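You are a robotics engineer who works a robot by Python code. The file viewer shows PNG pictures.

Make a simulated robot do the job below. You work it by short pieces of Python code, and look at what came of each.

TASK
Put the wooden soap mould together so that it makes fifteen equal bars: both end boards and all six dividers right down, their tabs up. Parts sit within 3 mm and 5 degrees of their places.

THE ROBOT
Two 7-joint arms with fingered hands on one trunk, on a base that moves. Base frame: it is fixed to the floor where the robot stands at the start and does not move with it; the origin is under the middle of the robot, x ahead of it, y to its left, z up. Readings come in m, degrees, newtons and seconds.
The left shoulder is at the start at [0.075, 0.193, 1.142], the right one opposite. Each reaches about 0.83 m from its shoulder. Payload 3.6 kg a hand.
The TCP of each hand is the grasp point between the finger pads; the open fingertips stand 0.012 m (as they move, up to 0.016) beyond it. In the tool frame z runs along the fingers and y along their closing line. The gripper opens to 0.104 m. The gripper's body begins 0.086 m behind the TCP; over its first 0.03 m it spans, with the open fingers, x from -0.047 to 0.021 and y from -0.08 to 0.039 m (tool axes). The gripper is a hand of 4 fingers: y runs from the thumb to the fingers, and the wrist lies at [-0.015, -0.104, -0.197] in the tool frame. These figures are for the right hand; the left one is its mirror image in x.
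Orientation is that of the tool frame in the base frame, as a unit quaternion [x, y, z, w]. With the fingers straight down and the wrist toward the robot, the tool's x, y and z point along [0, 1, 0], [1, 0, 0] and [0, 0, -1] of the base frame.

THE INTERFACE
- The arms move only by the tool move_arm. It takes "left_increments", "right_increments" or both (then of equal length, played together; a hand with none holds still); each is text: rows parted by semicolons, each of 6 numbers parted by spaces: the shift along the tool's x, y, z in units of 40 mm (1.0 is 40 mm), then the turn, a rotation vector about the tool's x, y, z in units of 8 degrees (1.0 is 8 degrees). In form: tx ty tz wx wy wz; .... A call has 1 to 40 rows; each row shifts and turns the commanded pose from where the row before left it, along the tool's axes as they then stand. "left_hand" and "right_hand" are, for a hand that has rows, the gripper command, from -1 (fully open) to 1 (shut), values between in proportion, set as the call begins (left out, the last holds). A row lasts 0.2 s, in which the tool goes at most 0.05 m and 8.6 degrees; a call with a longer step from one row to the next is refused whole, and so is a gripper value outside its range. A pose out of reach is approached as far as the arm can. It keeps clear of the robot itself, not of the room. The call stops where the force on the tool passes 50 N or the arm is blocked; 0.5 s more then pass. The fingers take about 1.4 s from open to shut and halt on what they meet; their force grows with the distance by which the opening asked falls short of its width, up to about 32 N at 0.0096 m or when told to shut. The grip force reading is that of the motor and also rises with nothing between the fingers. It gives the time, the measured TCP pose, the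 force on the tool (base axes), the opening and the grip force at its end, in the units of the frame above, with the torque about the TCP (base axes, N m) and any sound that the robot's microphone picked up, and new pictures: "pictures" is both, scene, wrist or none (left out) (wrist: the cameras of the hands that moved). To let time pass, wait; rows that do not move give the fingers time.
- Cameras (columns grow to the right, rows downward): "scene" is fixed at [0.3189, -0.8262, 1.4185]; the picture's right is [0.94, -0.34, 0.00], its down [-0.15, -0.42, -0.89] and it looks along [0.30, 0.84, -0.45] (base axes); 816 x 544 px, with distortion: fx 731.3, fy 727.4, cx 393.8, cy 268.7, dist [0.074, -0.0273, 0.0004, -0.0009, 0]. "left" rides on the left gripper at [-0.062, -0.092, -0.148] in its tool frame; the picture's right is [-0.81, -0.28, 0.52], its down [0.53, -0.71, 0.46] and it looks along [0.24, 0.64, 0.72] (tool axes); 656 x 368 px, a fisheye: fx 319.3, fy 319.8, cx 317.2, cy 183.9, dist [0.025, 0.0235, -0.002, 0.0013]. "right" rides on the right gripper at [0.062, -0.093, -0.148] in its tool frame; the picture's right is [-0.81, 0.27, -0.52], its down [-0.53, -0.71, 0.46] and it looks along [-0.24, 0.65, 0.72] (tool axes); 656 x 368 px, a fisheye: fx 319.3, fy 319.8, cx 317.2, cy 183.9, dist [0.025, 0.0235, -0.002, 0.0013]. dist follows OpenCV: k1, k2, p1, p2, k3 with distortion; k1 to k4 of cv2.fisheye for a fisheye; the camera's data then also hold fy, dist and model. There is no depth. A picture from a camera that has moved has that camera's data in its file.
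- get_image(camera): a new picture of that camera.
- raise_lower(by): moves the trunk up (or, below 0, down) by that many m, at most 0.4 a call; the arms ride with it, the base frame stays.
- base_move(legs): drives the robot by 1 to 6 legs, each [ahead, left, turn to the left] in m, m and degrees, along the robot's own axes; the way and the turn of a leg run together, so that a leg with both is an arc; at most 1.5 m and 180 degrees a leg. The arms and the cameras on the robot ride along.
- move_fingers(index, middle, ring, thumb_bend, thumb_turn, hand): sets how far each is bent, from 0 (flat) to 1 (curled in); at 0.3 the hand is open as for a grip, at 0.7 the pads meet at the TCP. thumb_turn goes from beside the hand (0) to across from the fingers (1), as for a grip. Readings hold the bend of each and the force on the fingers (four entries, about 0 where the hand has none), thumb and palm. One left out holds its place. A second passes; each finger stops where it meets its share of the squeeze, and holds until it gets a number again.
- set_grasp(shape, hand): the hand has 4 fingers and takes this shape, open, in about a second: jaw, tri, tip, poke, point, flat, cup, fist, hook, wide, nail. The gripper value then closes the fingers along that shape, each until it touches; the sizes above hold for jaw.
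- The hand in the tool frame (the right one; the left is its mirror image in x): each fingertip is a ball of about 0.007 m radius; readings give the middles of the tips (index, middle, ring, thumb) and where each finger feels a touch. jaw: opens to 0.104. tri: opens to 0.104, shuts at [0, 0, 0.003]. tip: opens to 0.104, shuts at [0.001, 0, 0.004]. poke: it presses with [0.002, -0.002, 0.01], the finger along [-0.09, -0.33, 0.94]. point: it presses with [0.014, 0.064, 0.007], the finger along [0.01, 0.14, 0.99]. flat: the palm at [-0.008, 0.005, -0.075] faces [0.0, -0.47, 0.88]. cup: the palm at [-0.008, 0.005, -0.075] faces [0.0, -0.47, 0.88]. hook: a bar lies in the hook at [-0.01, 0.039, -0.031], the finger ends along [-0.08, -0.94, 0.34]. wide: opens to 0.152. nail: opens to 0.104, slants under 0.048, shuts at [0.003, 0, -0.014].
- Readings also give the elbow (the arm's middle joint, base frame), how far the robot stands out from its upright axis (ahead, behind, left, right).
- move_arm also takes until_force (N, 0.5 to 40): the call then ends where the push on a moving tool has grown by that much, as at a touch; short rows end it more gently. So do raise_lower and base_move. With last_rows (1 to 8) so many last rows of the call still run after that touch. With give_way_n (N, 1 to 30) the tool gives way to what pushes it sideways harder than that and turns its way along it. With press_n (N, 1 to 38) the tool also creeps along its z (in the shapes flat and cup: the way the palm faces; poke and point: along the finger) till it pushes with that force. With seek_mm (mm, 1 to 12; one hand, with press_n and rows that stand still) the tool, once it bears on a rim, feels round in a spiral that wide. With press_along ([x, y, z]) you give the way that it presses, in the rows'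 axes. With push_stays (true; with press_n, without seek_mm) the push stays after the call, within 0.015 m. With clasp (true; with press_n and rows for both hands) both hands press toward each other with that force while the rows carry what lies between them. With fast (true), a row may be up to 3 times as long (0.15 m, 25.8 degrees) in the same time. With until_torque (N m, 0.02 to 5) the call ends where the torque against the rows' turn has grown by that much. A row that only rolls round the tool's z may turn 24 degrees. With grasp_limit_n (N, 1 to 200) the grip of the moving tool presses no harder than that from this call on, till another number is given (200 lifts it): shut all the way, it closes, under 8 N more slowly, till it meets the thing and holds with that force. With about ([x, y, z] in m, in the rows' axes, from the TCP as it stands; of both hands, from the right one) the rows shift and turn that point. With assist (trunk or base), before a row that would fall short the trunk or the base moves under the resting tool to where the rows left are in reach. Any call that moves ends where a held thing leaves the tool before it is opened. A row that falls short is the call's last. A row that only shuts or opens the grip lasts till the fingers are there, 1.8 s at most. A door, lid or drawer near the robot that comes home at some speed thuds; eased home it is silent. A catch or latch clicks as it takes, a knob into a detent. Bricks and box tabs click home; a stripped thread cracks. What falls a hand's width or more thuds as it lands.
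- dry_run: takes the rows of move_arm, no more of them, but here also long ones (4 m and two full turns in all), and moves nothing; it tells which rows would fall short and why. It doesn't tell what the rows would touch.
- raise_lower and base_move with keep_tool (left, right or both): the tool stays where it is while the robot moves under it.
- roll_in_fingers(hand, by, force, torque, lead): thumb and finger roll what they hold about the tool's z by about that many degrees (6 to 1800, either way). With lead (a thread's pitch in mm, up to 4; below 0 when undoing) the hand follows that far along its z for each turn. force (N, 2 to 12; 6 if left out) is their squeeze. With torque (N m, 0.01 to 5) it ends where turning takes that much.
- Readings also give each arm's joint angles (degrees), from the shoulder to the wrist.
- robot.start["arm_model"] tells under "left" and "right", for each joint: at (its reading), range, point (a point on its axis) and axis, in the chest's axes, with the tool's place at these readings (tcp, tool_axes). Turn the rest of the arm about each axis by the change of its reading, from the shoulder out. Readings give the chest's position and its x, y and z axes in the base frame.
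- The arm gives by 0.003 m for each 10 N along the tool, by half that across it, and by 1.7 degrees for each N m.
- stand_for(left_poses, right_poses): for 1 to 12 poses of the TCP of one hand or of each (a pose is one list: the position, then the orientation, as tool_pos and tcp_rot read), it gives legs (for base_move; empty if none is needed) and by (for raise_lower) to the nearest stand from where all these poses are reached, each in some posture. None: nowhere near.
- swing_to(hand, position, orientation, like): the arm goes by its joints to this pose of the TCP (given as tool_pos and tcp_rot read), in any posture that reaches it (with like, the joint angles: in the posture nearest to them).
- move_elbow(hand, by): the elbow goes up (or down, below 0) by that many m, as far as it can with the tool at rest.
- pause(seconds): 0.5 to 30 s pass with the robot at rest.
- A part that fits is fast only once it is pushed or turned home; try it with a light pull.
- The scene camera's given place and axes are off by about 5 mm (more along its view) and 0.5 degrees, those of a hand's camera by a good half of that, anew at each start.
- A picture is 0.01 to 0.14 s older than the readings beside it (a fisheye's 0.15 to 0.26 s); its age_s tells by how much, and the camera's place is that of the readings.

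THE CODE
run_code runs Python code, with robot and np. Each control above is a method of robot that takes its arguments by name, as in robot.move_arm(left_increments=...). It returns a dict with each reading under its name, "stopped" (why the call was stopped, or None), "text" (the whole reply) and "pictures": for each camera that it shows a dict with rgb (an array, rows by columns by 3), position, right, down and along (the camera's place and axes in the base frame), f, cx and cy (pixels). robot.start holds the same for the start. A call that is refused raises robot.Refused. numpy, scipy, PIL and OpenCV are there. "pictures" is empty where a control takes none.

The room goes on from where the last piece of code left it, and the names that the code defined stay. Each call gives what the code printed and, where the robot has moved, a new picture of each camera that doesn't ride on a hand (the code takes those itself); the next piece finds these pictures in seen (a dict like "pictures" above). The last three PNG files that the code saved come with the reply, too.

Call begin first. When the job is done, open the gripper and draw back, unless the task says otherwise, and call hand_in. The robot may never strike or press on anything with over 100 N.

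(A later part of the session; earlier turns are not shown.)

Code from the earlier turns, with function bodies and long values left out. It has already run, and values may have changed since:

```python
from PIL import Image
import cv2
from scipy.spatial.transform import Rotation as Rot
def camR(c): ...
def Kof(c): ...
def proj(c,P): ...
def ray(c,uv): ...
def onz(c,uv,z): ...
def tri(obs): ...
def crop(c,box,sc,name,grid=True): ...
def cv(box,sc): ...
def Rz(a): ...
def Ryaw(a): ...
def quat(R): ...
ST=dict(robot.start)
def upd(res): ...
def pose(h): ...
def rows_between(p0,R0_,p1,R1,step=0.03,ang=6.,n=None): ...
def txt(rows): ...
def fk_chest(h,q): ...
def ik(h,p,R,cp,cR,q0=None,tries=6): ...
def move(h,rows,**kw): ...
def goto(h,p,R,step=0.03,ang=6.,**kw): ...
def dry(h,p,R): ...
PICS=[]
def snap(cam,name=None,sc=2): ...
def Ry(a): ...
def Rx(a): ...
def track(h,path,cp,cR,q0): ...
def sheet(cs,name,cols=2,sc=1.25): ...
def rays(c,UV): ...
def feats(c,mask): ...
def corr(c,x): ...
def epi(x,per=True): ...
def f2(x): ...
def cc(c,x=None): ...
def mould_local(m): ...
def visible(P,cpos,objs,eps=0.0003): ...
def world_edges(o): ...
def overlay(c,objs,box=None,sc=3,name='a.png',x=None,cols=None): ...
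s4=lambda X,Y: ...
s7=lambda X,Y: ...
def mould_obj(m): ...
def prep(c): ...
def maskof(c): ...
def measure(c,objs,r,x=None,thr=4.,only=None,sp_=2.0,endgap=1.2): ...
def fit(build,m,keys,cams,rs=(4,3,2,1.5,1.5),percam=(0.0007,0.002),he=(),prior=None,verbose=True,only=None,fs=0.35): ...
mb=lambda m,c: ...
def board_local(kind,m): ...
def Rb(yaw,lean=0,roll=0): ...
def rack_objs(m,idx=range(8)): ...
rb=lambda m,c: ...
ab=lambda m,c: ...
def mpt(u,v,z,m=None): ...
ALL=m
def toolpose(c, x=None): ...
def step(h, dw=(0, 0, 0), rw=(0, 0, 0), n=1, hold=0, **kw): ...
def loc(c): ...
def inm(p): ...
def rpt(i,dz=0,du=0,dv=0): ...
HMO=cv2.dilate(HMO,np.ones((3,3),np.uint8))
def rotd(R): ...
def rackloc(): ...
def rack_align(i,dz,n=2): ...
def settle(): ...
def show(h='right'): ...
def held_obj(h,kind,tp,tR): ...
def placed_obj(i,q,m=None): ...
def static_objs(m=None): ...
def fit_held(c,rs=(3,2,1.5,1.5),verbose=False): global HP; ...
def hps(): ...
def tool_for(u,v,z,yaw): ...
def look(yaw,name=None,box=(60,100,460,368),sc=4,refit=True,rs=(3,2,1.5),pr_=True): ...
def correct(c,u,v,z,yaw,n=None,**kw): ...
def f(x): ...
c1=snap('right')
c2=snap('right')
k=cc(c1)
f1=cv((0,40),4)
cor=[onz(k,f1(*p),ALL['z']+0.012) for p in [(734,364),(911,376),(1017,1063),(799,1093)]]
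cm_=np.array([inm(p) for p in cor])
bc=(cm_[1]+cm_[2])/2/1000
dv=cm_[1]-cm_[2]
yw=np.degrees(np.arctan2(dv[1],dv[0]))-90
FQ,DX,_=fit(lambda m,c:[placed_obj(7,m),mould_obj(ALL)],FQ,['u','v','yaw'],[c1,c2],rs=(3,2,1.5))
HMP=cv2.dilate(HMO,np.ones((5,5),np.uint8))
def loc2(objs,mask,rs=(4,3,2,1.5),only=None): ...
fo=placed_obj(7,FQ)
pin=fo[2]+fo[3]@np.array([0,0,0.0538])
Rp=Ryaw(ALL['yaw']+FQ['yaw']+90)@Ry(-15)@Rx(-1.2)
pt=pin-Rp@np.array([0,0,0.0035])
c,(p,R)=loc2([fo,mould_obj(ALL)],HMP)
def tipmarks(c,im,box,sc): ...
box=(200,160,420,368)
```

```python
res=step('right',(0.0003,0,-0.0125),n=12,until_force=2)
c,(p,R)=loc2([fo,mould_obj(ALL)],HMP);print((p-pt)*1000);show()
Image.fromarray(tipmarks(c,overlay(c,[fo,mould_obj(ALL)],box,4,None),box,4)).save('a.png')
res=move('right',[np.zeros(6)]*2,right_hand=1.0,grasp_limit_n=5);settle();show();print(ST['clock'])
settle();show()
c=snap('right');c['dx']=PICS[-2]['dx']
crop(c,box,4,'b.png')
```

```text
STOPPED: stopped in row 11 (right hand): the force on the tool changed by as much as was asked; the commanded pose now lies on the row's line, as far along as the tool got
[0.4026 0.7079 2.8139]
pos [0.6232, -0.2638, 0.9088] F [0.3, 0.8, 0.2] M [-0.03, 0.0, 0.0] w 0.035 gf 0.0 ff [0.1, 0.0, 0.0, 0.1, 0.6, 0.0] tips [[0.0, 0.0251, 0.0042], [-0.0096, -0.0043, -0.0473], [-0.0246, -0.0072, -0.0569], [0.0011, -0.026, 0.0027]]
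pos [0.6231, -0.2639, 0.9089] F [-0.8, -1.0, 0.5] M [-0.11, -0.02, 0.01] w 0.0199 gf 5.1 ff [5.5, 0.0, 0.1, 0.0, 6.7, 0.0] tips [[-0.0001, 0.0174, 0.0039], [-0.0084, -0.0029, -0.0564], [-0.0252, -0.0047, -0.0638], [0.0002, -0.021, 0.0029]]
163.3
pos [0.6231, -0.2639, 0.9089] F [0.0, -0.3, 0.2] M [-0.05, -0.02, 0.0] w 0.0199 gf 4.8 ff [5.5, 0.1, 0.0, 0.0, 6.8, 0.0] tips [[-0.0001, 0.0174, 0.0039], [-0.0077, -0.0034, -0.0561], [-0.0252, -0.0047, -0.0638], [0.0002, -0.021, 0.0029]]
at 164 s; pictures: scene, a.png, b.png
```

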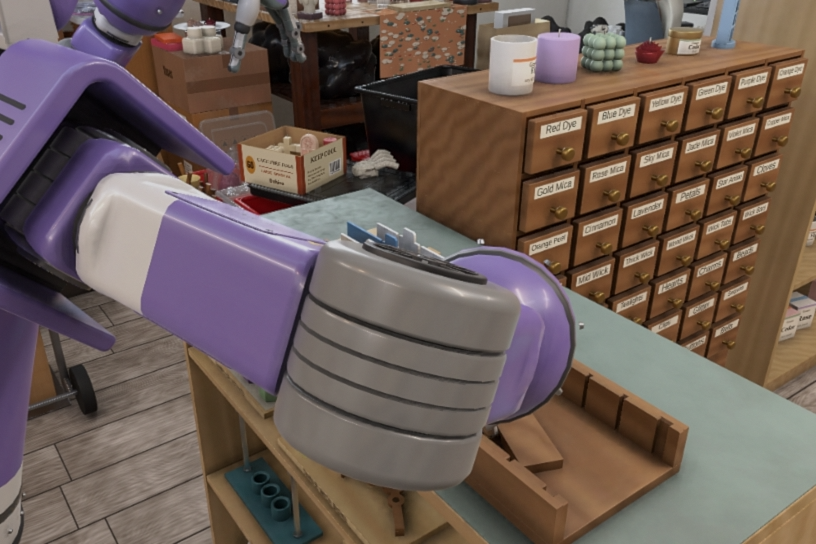

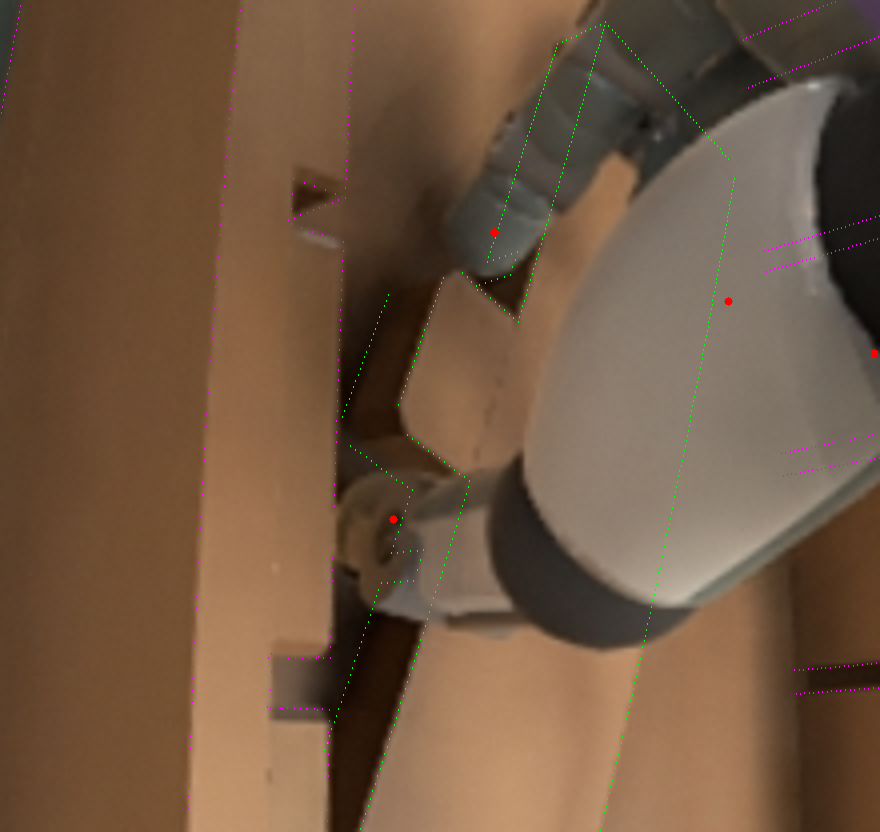

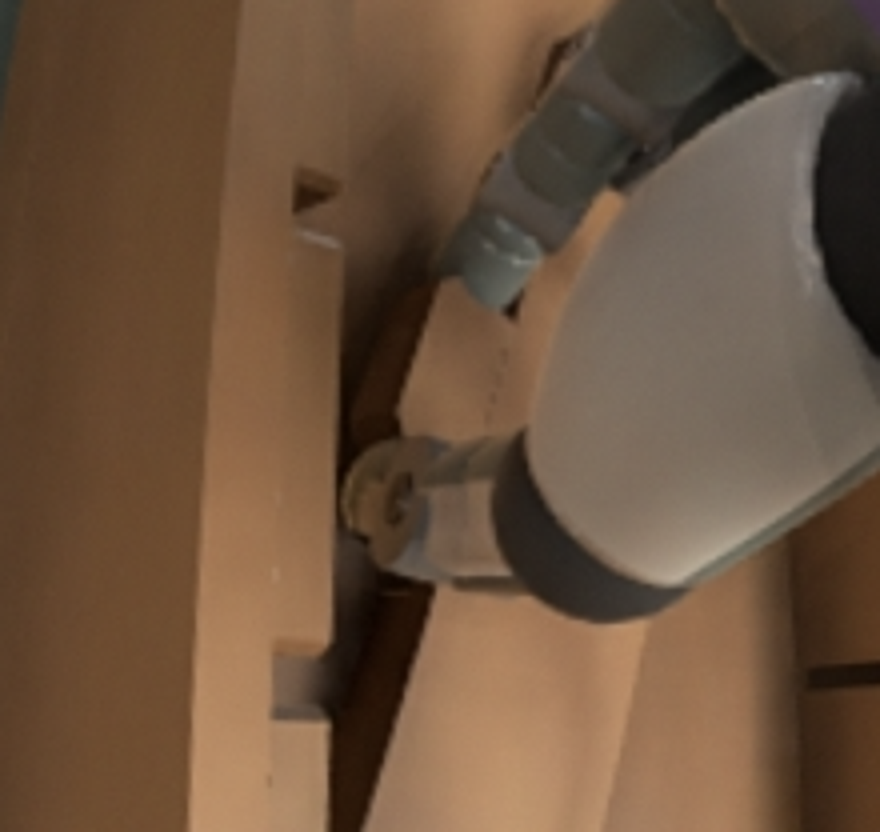

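```python
print(res.get('right_touch'),ST.get('right_touch'))
res=move('right',[np.zeros(6)]*3,right_hand=0.3);print(res.get('right_touch'));show()
res=step('right',(-0.0008,0,0.002),hold=1)
res=step('right',(0,0,-0.006),n=12,until_force=3);print(res.get('right_touch'));show()
c,(p,R)=loc2([fo,mould_obj(ALL)],HMP);print((p-pt)*1000);show()
res=upd(robot.pause(seconds=0.5));print(res.get('right_touch'))
if res.get('right_touch') is not None:
    for t in res['right_touch']:
        try: print('touch in board frame',fo[3].T@(p+R@np.array(t,float)-fo[2])*1000)
        except Exception as e: pass
for t in ST['right_fingertips']: print('tip in board frame',fo[3].T@(p+R@np.array(t,float)-fo[2])*1000)
Image.fromarray(tipmarks(c,overlay(c,[fo,mould_obj(ALL)],box,4,None),box,4)).save('a.png')
```

```text
[[-0.0004, 0.0121, 0.0057], None, None, [0.0003, -0.0167, 0.0051]] [[-0.0003, 0.0129, 0.004], None, None, [0.0004, -0.0182, 0.0055]]
None
pos [0.6232, -0.2638, 0.9086] F [0.8, -0.9, 0.9] M [-0.01, -0.01, 0.04] w 0.0397 gf 0.0 ff [0.0, 0.1, 0.1, 0.0, 0.0, 0.0] tips [[0.0, 0.0248, 0.0044], [-0.0079, -0.0035, -0.048], [-0.0249, -0.0069, -0.0561], [-0.0004, -0.0273, 0.002]]
STOPPED: stopped in row 7 (right hand): the force on the tool changed by as much as was asked; the commanded pose now lies on the row's line, as far along as the tool got
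[None, None, None, [0.004, -0.0285, 0.0119]]
pos [0.6226, -0.2619, 0.9078] F [-0.3, -0.4, 2.5] M [-0.05, 0.01, 0.01] w 0.0368 gf 0.1 ff [0.0, 0.0, 0.0, 0.1, 1.7, 0.1] tips [[0.0, 0.0248, 0.0044], [-0.0079, -0.0035, -0.048], [-0.0249, -0.0069, -0.0561], [0.0001, -0.0258, 0.0029]]
[-0.9767  1.0986  2.9348]
pos [0.6227, -0.2621, 0.9077] F [-0.4, 1.0, 1.0] M [-0.01, -0.01, 0.02] w 0.0367 gf 0.1 ff [0.1, 0.0, 0.0, 0.0, 1.0, 0.0] tips [[0.0, 0.0248, 0.0044], [-0.0079, -0.0035, -0.048], [-0.0249, -0.0069, -0.0561], [0.0001, -0.0258, 0.0029]]
None
tip in board frame [-25.7989   4.2115  54.7859]
tip in board frame [ 3.4734 56.3441 60.6494]
tip in board frame [ 7.0092 68.5329 46.328 ]
tip in board frame [24.8204  4.7276 54.9802]
at 169 s; pictures: scene, a.png
```

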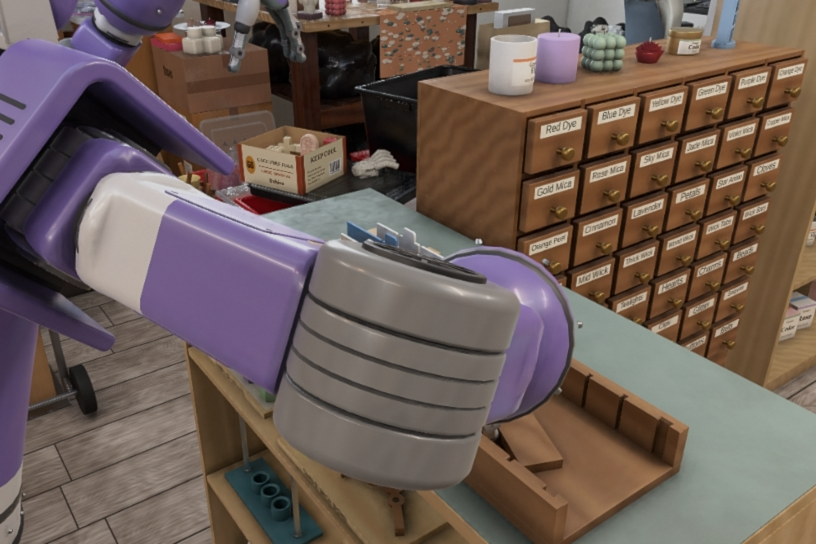

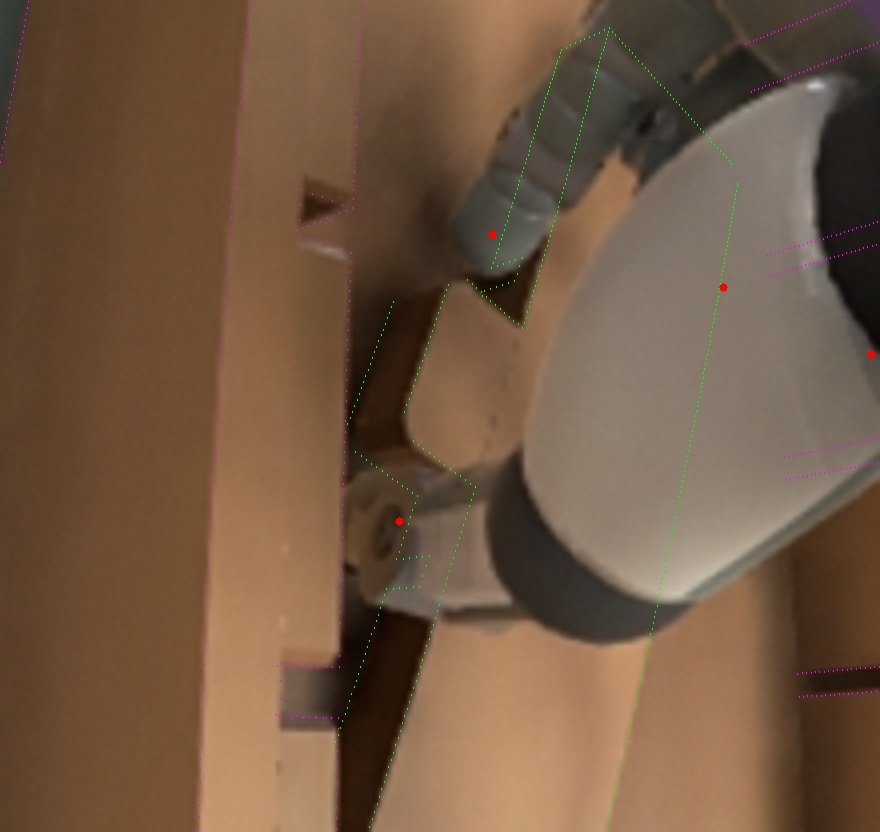

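```python
res=step('right',(0.0008,0.0,0.0002),hold=1)
res=move('right',[np.zeros(6)]*2,right_hand=1.0,grasp_limit_n=5);print(res.get('right_touch'));show()
td=fo[3][:,2]
res=step('right',np.array([0,0,0.015])-td*0.004,n=6);print(res.get('right_touch'));show()
def fit_free(c,q,i=7,rs=(6,4,3,2,1.5)):
    q,_,_=fit(lambda m,c_:[placed_obj(i,m),mould_obj(ALL)],q,['u','v','z','yaw','lean','roll'],[c],rs=rs,percam=None,only=[0]);return q
c,(p,R)=loc2([mould_obj(ALL),fo],HMP,only=[0]);print((p-pt)*1000)
q=fit_free(c,dict(FQ,lean=75));
Image.fromarray(tipmarks(c,overlay(c,[placed_obj(7,q),mould_obj(ALL)],(160,100,460,368),5,None),(160,100,460,368),5)).save('a.png')
```

```text
[[-0.0009, 0.0127, 0.0037], None, None, [0.0004, -0.0169, 0.004]]
pos [0.622, -0.2625, 0.9077] F [-0.1, -1.1, 1.3] M [-0.04, 0.03, 0.03] w 0.0247 gf 4.7 ff [4.4, 0.0, 0.1, 0.0, 5.6, 0.1] tips [[-0.0002, 0.0177, 0.0035], [-0.0079, -0.0038, -0.0536], [-0.0253, -0.0068, -0.0606], [-0.0002, -0.0216, 0.0038]]
[[0.0004, 0.0138, 0.0046], None, None, [0.0001, -0.0145, 0.0031]]
pos [0.6273, -0.2637, 0.9224] F [-0.3, -0.4, -0.5] M [0.01, 0.01, 0.0] w 0.0242 gf 4.7 ff [4.3, 0.0, 0.0, 0.0, 4.4, 0.1] tips [[-0.0002, 0.0177, 0.0035], [-0.0081, -0.0026, -0.0566], [-0.0247, -0.0048, -0.0654], [-0.0002, -0.0216, 0.0038]]
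[ 3.9606  0.1657 16.9745]
u=30.12(1.46), v=24.94(1.42), z=4.38(1.85), yaw=-18.66(3.91), lean=74.82(0.38), roll=-2.67(5.07)
n [64] med [0.09]
at 174 s; pictures: scene, a.png
```

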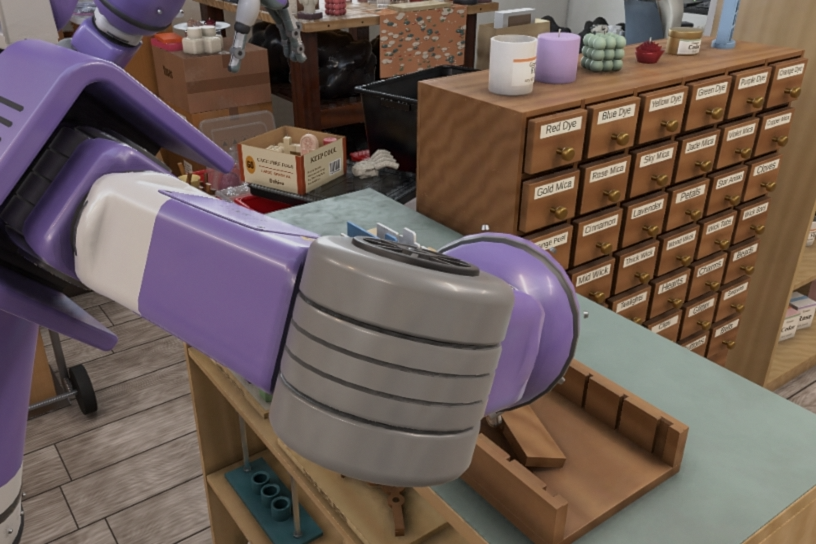

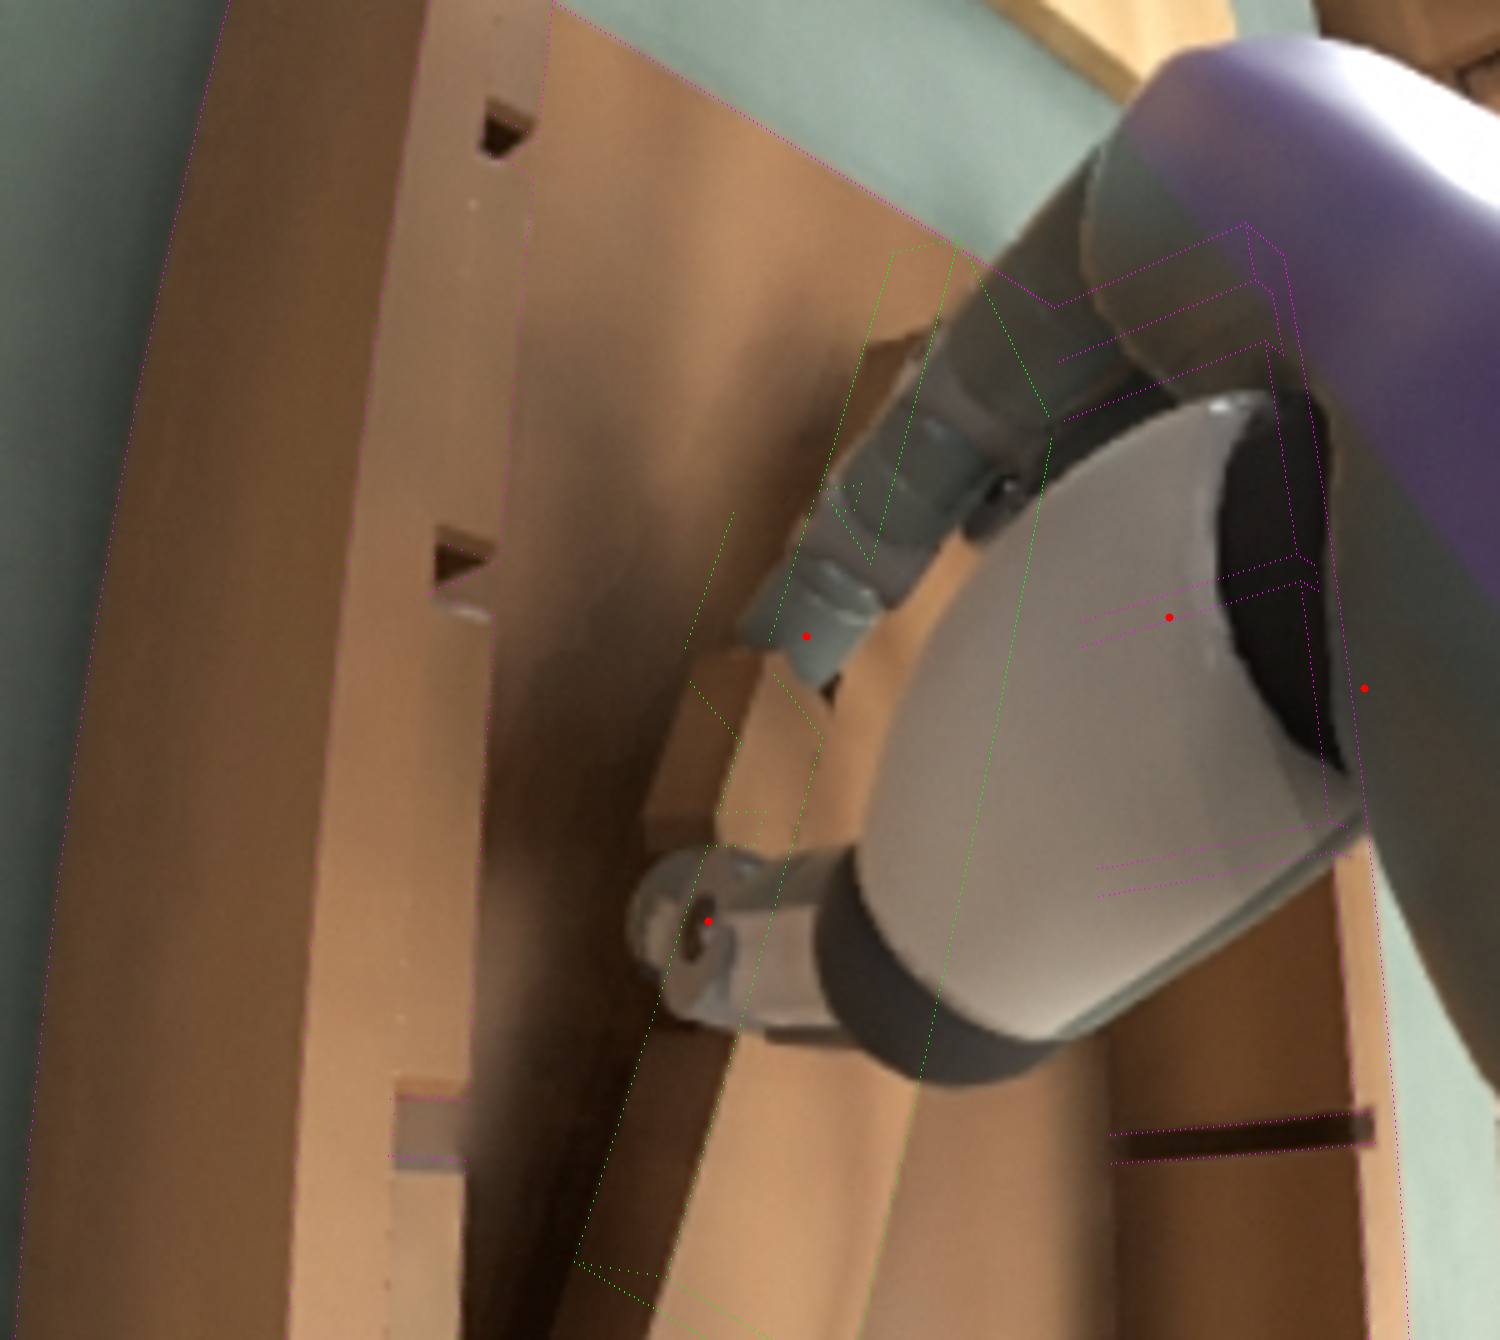

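```python
ax=fo[3][:,0]  # board length axis
def arc(a0,a1,r,n,turn):
    p,R=pose('right');rows=[];P=lambda a:(td*np.cos(np.radians(a))+np.array([0,0,1])*np.sin(np.radians(a)))*r
    axis=np.cross(td,[0,0,1.]);As=np.linspace(a0,a1,n+1)
    for a,b in zip(As[:-1],As[1:]):
        R2=Rot.from_rotvec(axis*np.radians(turn/n)).as_matrix()@R
        rows+=rows_between(p,R,p+P(b)-P(a),R2,n=1);p=p+P(b)-P(a);R=R2
    return move('right',rows)
res=arc(25,62,0.0547,10,12);print(res.get('right_touch'));show()
c,(p,R)=loc2([mould_obj(ALL),fo],HMP,only=[0]);print((p-pt)*1000)
piv=fo[2]+fo[3]@np.array([0,-0.006,0]);
q=dict(FQ,lean=37);o_=placed_obj(7,q);d_=inm(piv-o_[3]@np.array([0,-0.006,0]))/1000;q.update(u=d_[0],v=d_[1],z=d_[2])
Image.fromarray(tipmarks(c,overlay(c,[placed_obj(7,q),mould_obj(ALL)],(160,100,460,368),5,None),(160,100,460,368),5)).save('a.png')
```

```text
[[-0.0002, 0.0133, 0.0039], None, None, [0.0, -0.0155, 0.0042]]
pos [0.6506, -0.2682, 0.9481] F [0.4, -0.6, -0.2] M [0.03, 0.02, -0.01] w 0.0261 gf 4.9 ff [4.2, 0.1, 0.1, 0.1, 4.8, 0.0] tips [[0.0015, 0.0173, 0.0029], [-0.0081, -0.0026, -0.0566], [-0.0247, -0.0048, -0.0654], [-0.0002, -0.0216, 0.0038]]
[28.2747 -2.9375 42.6545]
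at 177 s; pictures: scene, a.png
```

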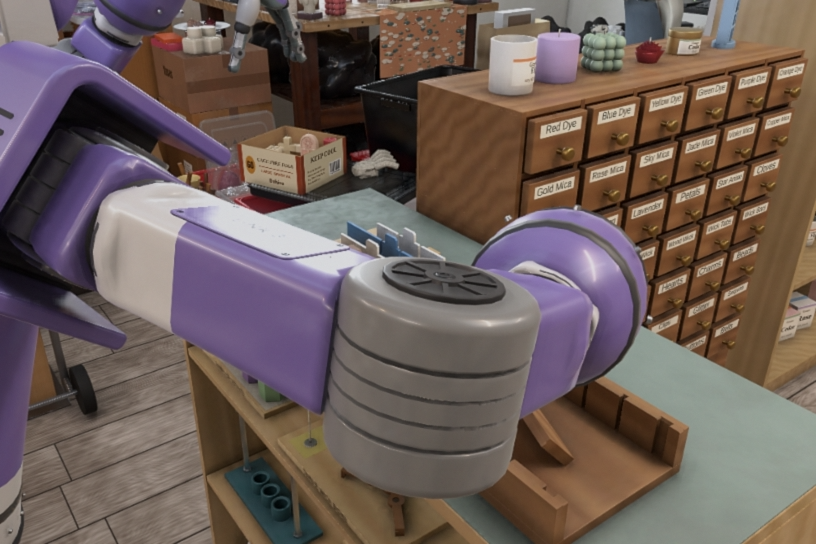

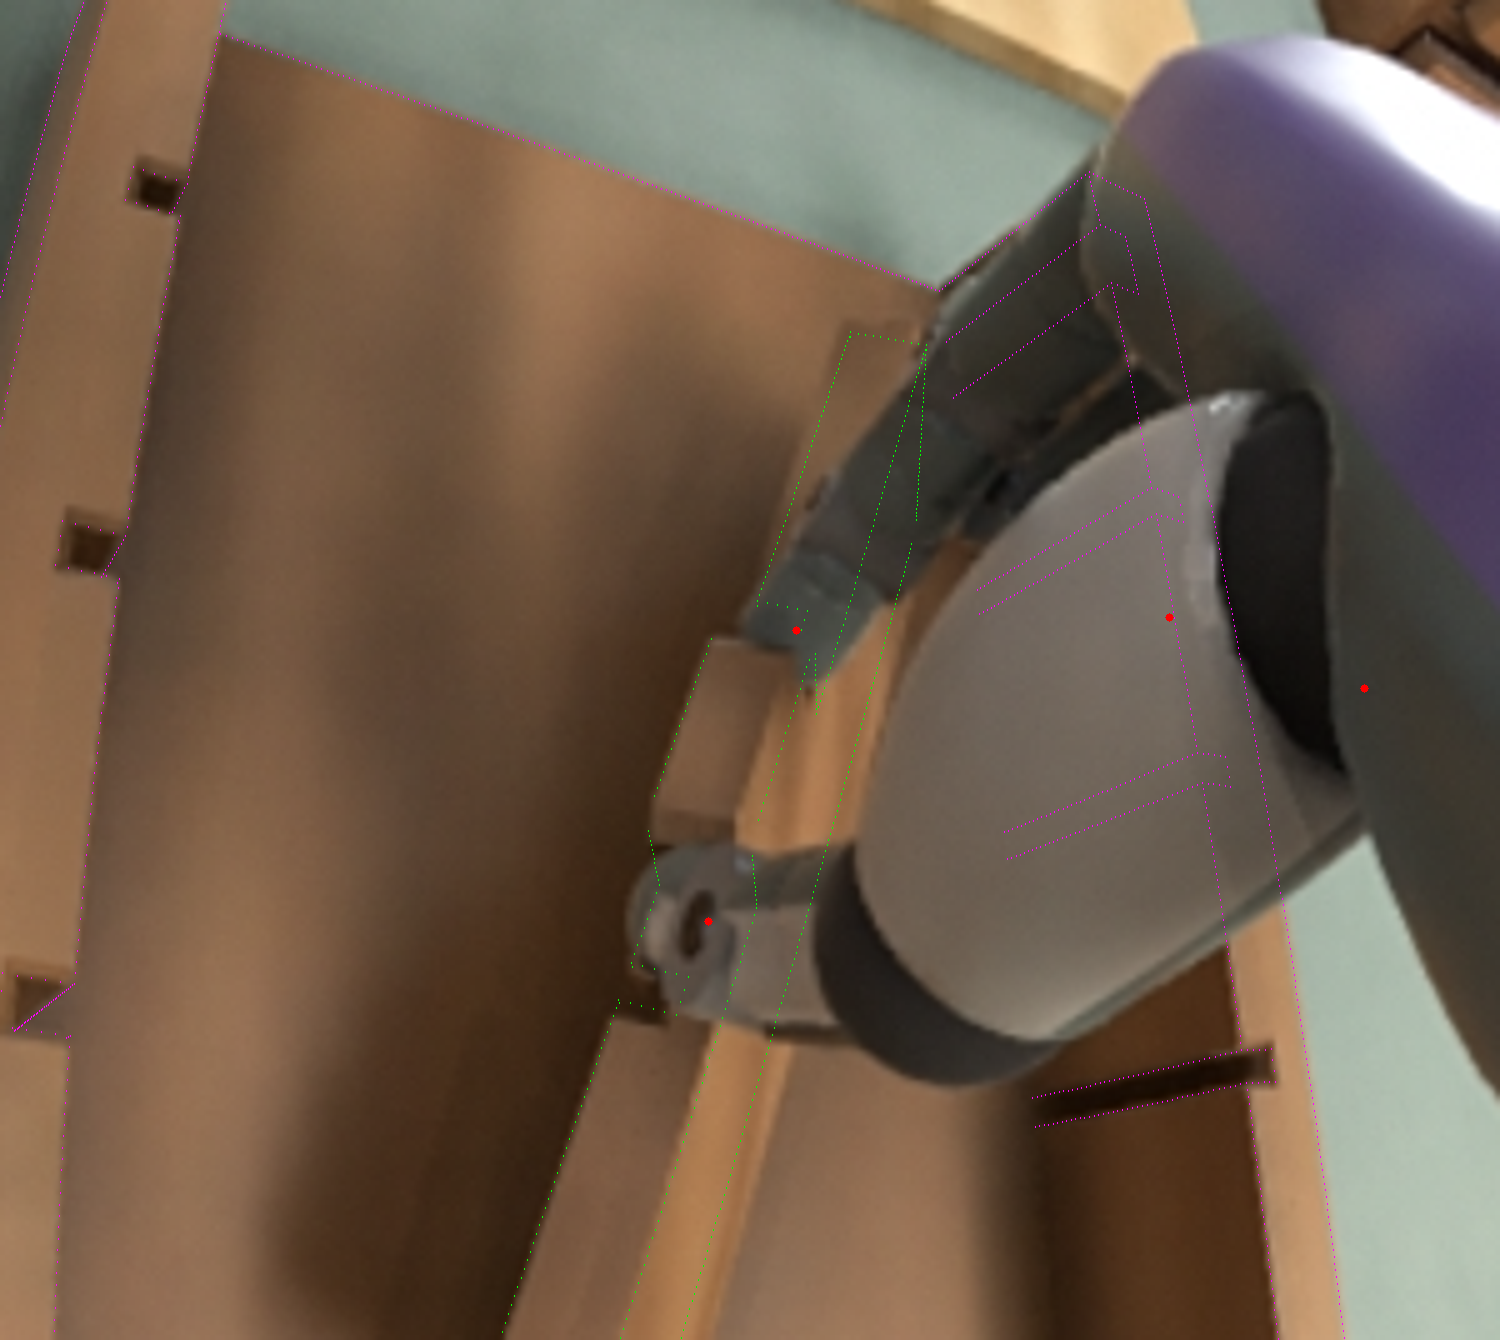

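```python
q,_,_=fit(lambda m,c_:[placed_obj(7,m),mould_obj(ALL)],dict(q,lean=42,u=q['u']+0.004),['u','v','z','yaw','lean','roll'],[c],rs=(4,3,2,1.5),percam=None,only=[0],prior=dict(u=3,v=2,z=2,yaw=1,lean=5,roll=1))
Image.fromarray(tipmarks(c,overlay(c,[placed_obj(7,q),mould_obj(ALL)],(160,100,460,368),4,None),(160,100,460,368),4)).save('b.png')
axis=np.cross(td,[0,0,1.]);p,R=pose('right');print(dry('right',p-td*0.03+[0,0,0.005],Rot.from_rotvec(axis*np.radians(35)).as_matrix()@R))
res=arc(62,88,0.0547,8,28);print(res.get('right_touch'));show()
c,(p,R)=loc2([mould_obj(ALL),placed_obj(7,q)],HMP,only=[0]);print((p-pt)*1000)
q2=dict(FQ,lean=11);o_=placed_obj(7,q2);d_=inm(piv-o_[3]@np.array([0,-0.006,0]))/1000;q2.update(u=d_[0],v=d_[1],z=d_[2])
Image.fromarray(tipmarks(c,overlay(c,[placed_obj(7,q2),mould_obj(ALL)],(160,100,460,368),5,None),(160,100,460,368),5)).save('a.png')
```

```text
u=28.03(1.03), v=0.77(1.94), z=3.81(1.12), yaw=-21.48(0.39), lean=42.57(0.23), roll=0.19(0.92)
n [84] med [0.1]
every row is in reach
right fingertips at the last pose, as now bent (base frame): [[0.68, -0.252, 0.951], [0.717, -0.278, 0.997], [0.735, -0.282, 0.994], [0.677, -0.29, 0.95]]
[[-0.0001, 0.0139, 0.0036], None, None, [0.0002, -0.0157, 0.0034]]
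pos [0.6728, -0.2693, 0.9545] F [-0.1, 0.6, -1.2] M [-0.04, 0.02, 0.0] w 0.0256 gf 4.7 ff [4.0, 0.0, 0.1, 0.0, 4.4, 0.1] tips [[0.0004, 0.0188, 0.0042], [-0.0081, -0.0026, -0.0566], [-0.0247, -0.0048, -0.0654], [0.0005, -0.0202, 0.0022]]
[52.7479 -5.5751 48.7134]
at 179 s; pictures: scene, b.png, a.png
```

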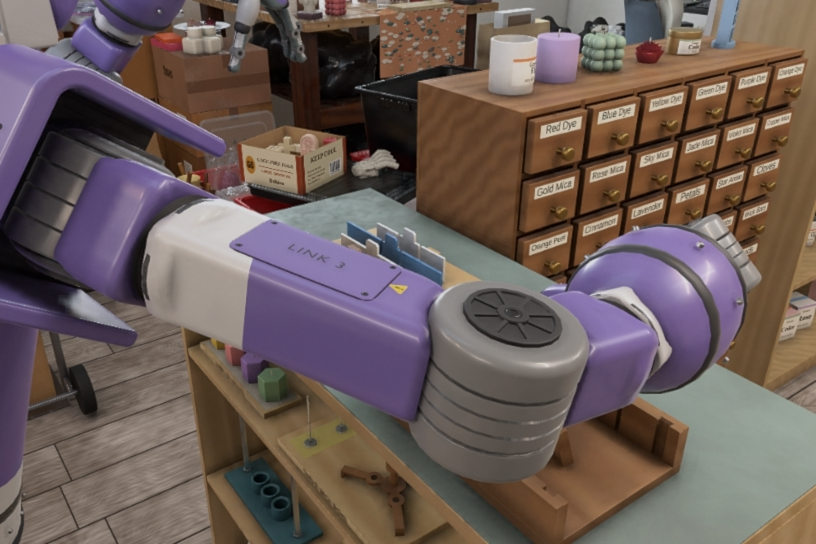

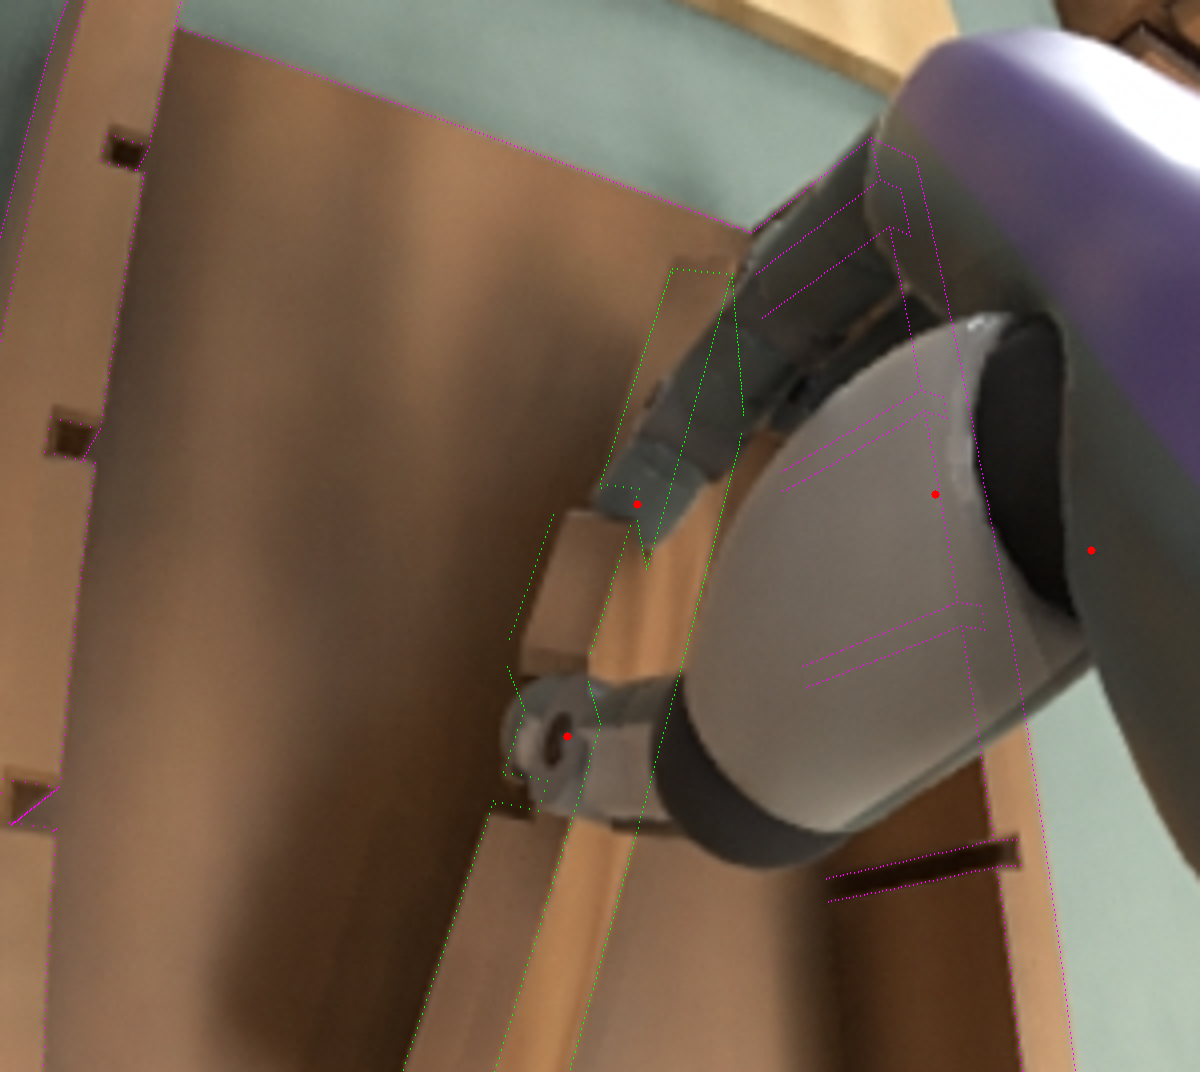

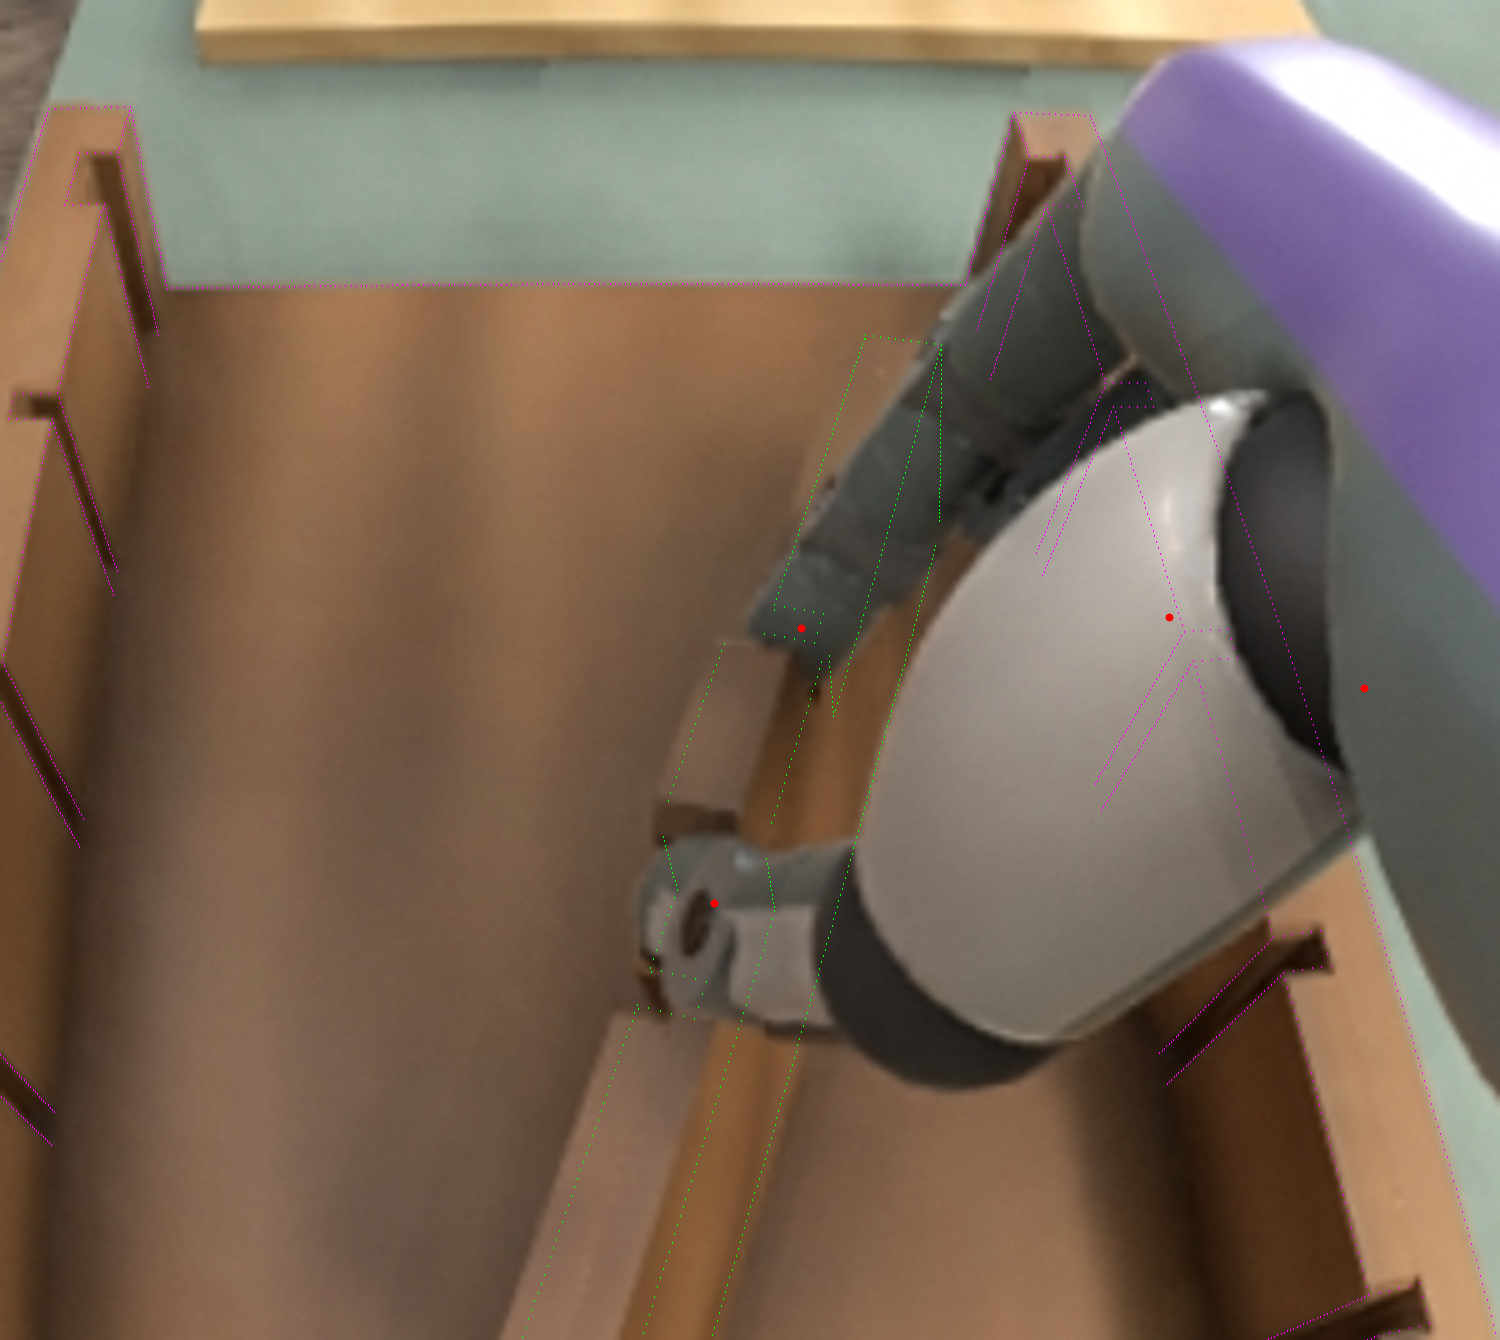

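```python
def shiftq(q,lean,dn=0,dz=0):
    o=placed_obj(7,q);pv=o[2]+o[3]@np.array([0,0.003,0.054]);q=dict(q,lean=lean);o=placed_obj(7,q)
    d_=inm(pv-o[3]@np.array([0,0.003,0.054])+td*dn+[0,0,dz])/1000;q.update(u=d_[0],v=d_[1],z=d_[2]);return q
q2=shiftq(q2,14.5,0.0025,0.001)
q2,_,_=fit(lambda m,c_:[placed_obj(7,m),mould_obj(ALL)],q2,['u','v','z','yaw','lean','roll'],[c],rs=(3,2,1.5),percam=None,only=[0],prior=dict(u=2,v=1,z=1,yaw=1,lean=4,roll=0.5))
res=step('right',-td*0.003+[0,0,0.001],axis*q2['lean'],n=5);print(res.get('right_touch'));show()
q3=shiftq(q2,0,-0.003,0.001)
c,(p,R)=loc2([mould_obj(ALL),placed_obj(7,q3)],HMP,only=[0]);print((p-pt)*1000)
q3,_,_=fit(lambda m,c_:[placed_obj(7,m),mould_obj(ALL)],q3,['u','v','z','yaw','lean','roll'],[c],rs=(3,2,1.5),percam=None,only=[0],prior=dict(u=2,v=1,z=1,yaw=1,lean=4,roll=0.5))
Image.fromarray(tipmarks(c,overlay(c,[placed_obj(7,q3),mould_obj(ALL)],(160,100,460,368),4,None),(160,100,460,368),4)).save('a.png')
sc_=snap('scene');crop(sc_,(480,380,700,544),6,'b.png')
```

```text
u=26.03(0.45), v=0.05(0.98), z=2.52(0.83), yaw=-22.07(0.31), lean=15.53(0.24), roll=0.02(0.48)
n [85] med [0.09]
[[-0.0001, 0.0127, 0.0051], None, None, [0.0002, -0.0151, 0.0029]]
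pos [0.6769, -0.2703, 0.955] F [-0.8, 1.1, -0.7] M [0.0, 0.0, -0.02] w 0.0255 gf 4.6 ff [4.1, 0.0, 0.0, 0.0, 4.1, 0.0] tips [[0.0001, 0.0183, 0.0034], [-0.0081, -0.0026, -0.0566], [-0.0247, -0.0048, -0.0654], [-0.0009, -0.0215, 0.0031]]
[55.4338 -5.934  49.5405]
u=14.58(0.44), v=3.93(0.58), z=1.03(0.83), yaw=-21.64(0.40), lean=0.56(0.35), roll=0.41(0.46)
n [75] med [0.23]
at 181 s; pictures: scene, a.png, b.png
```

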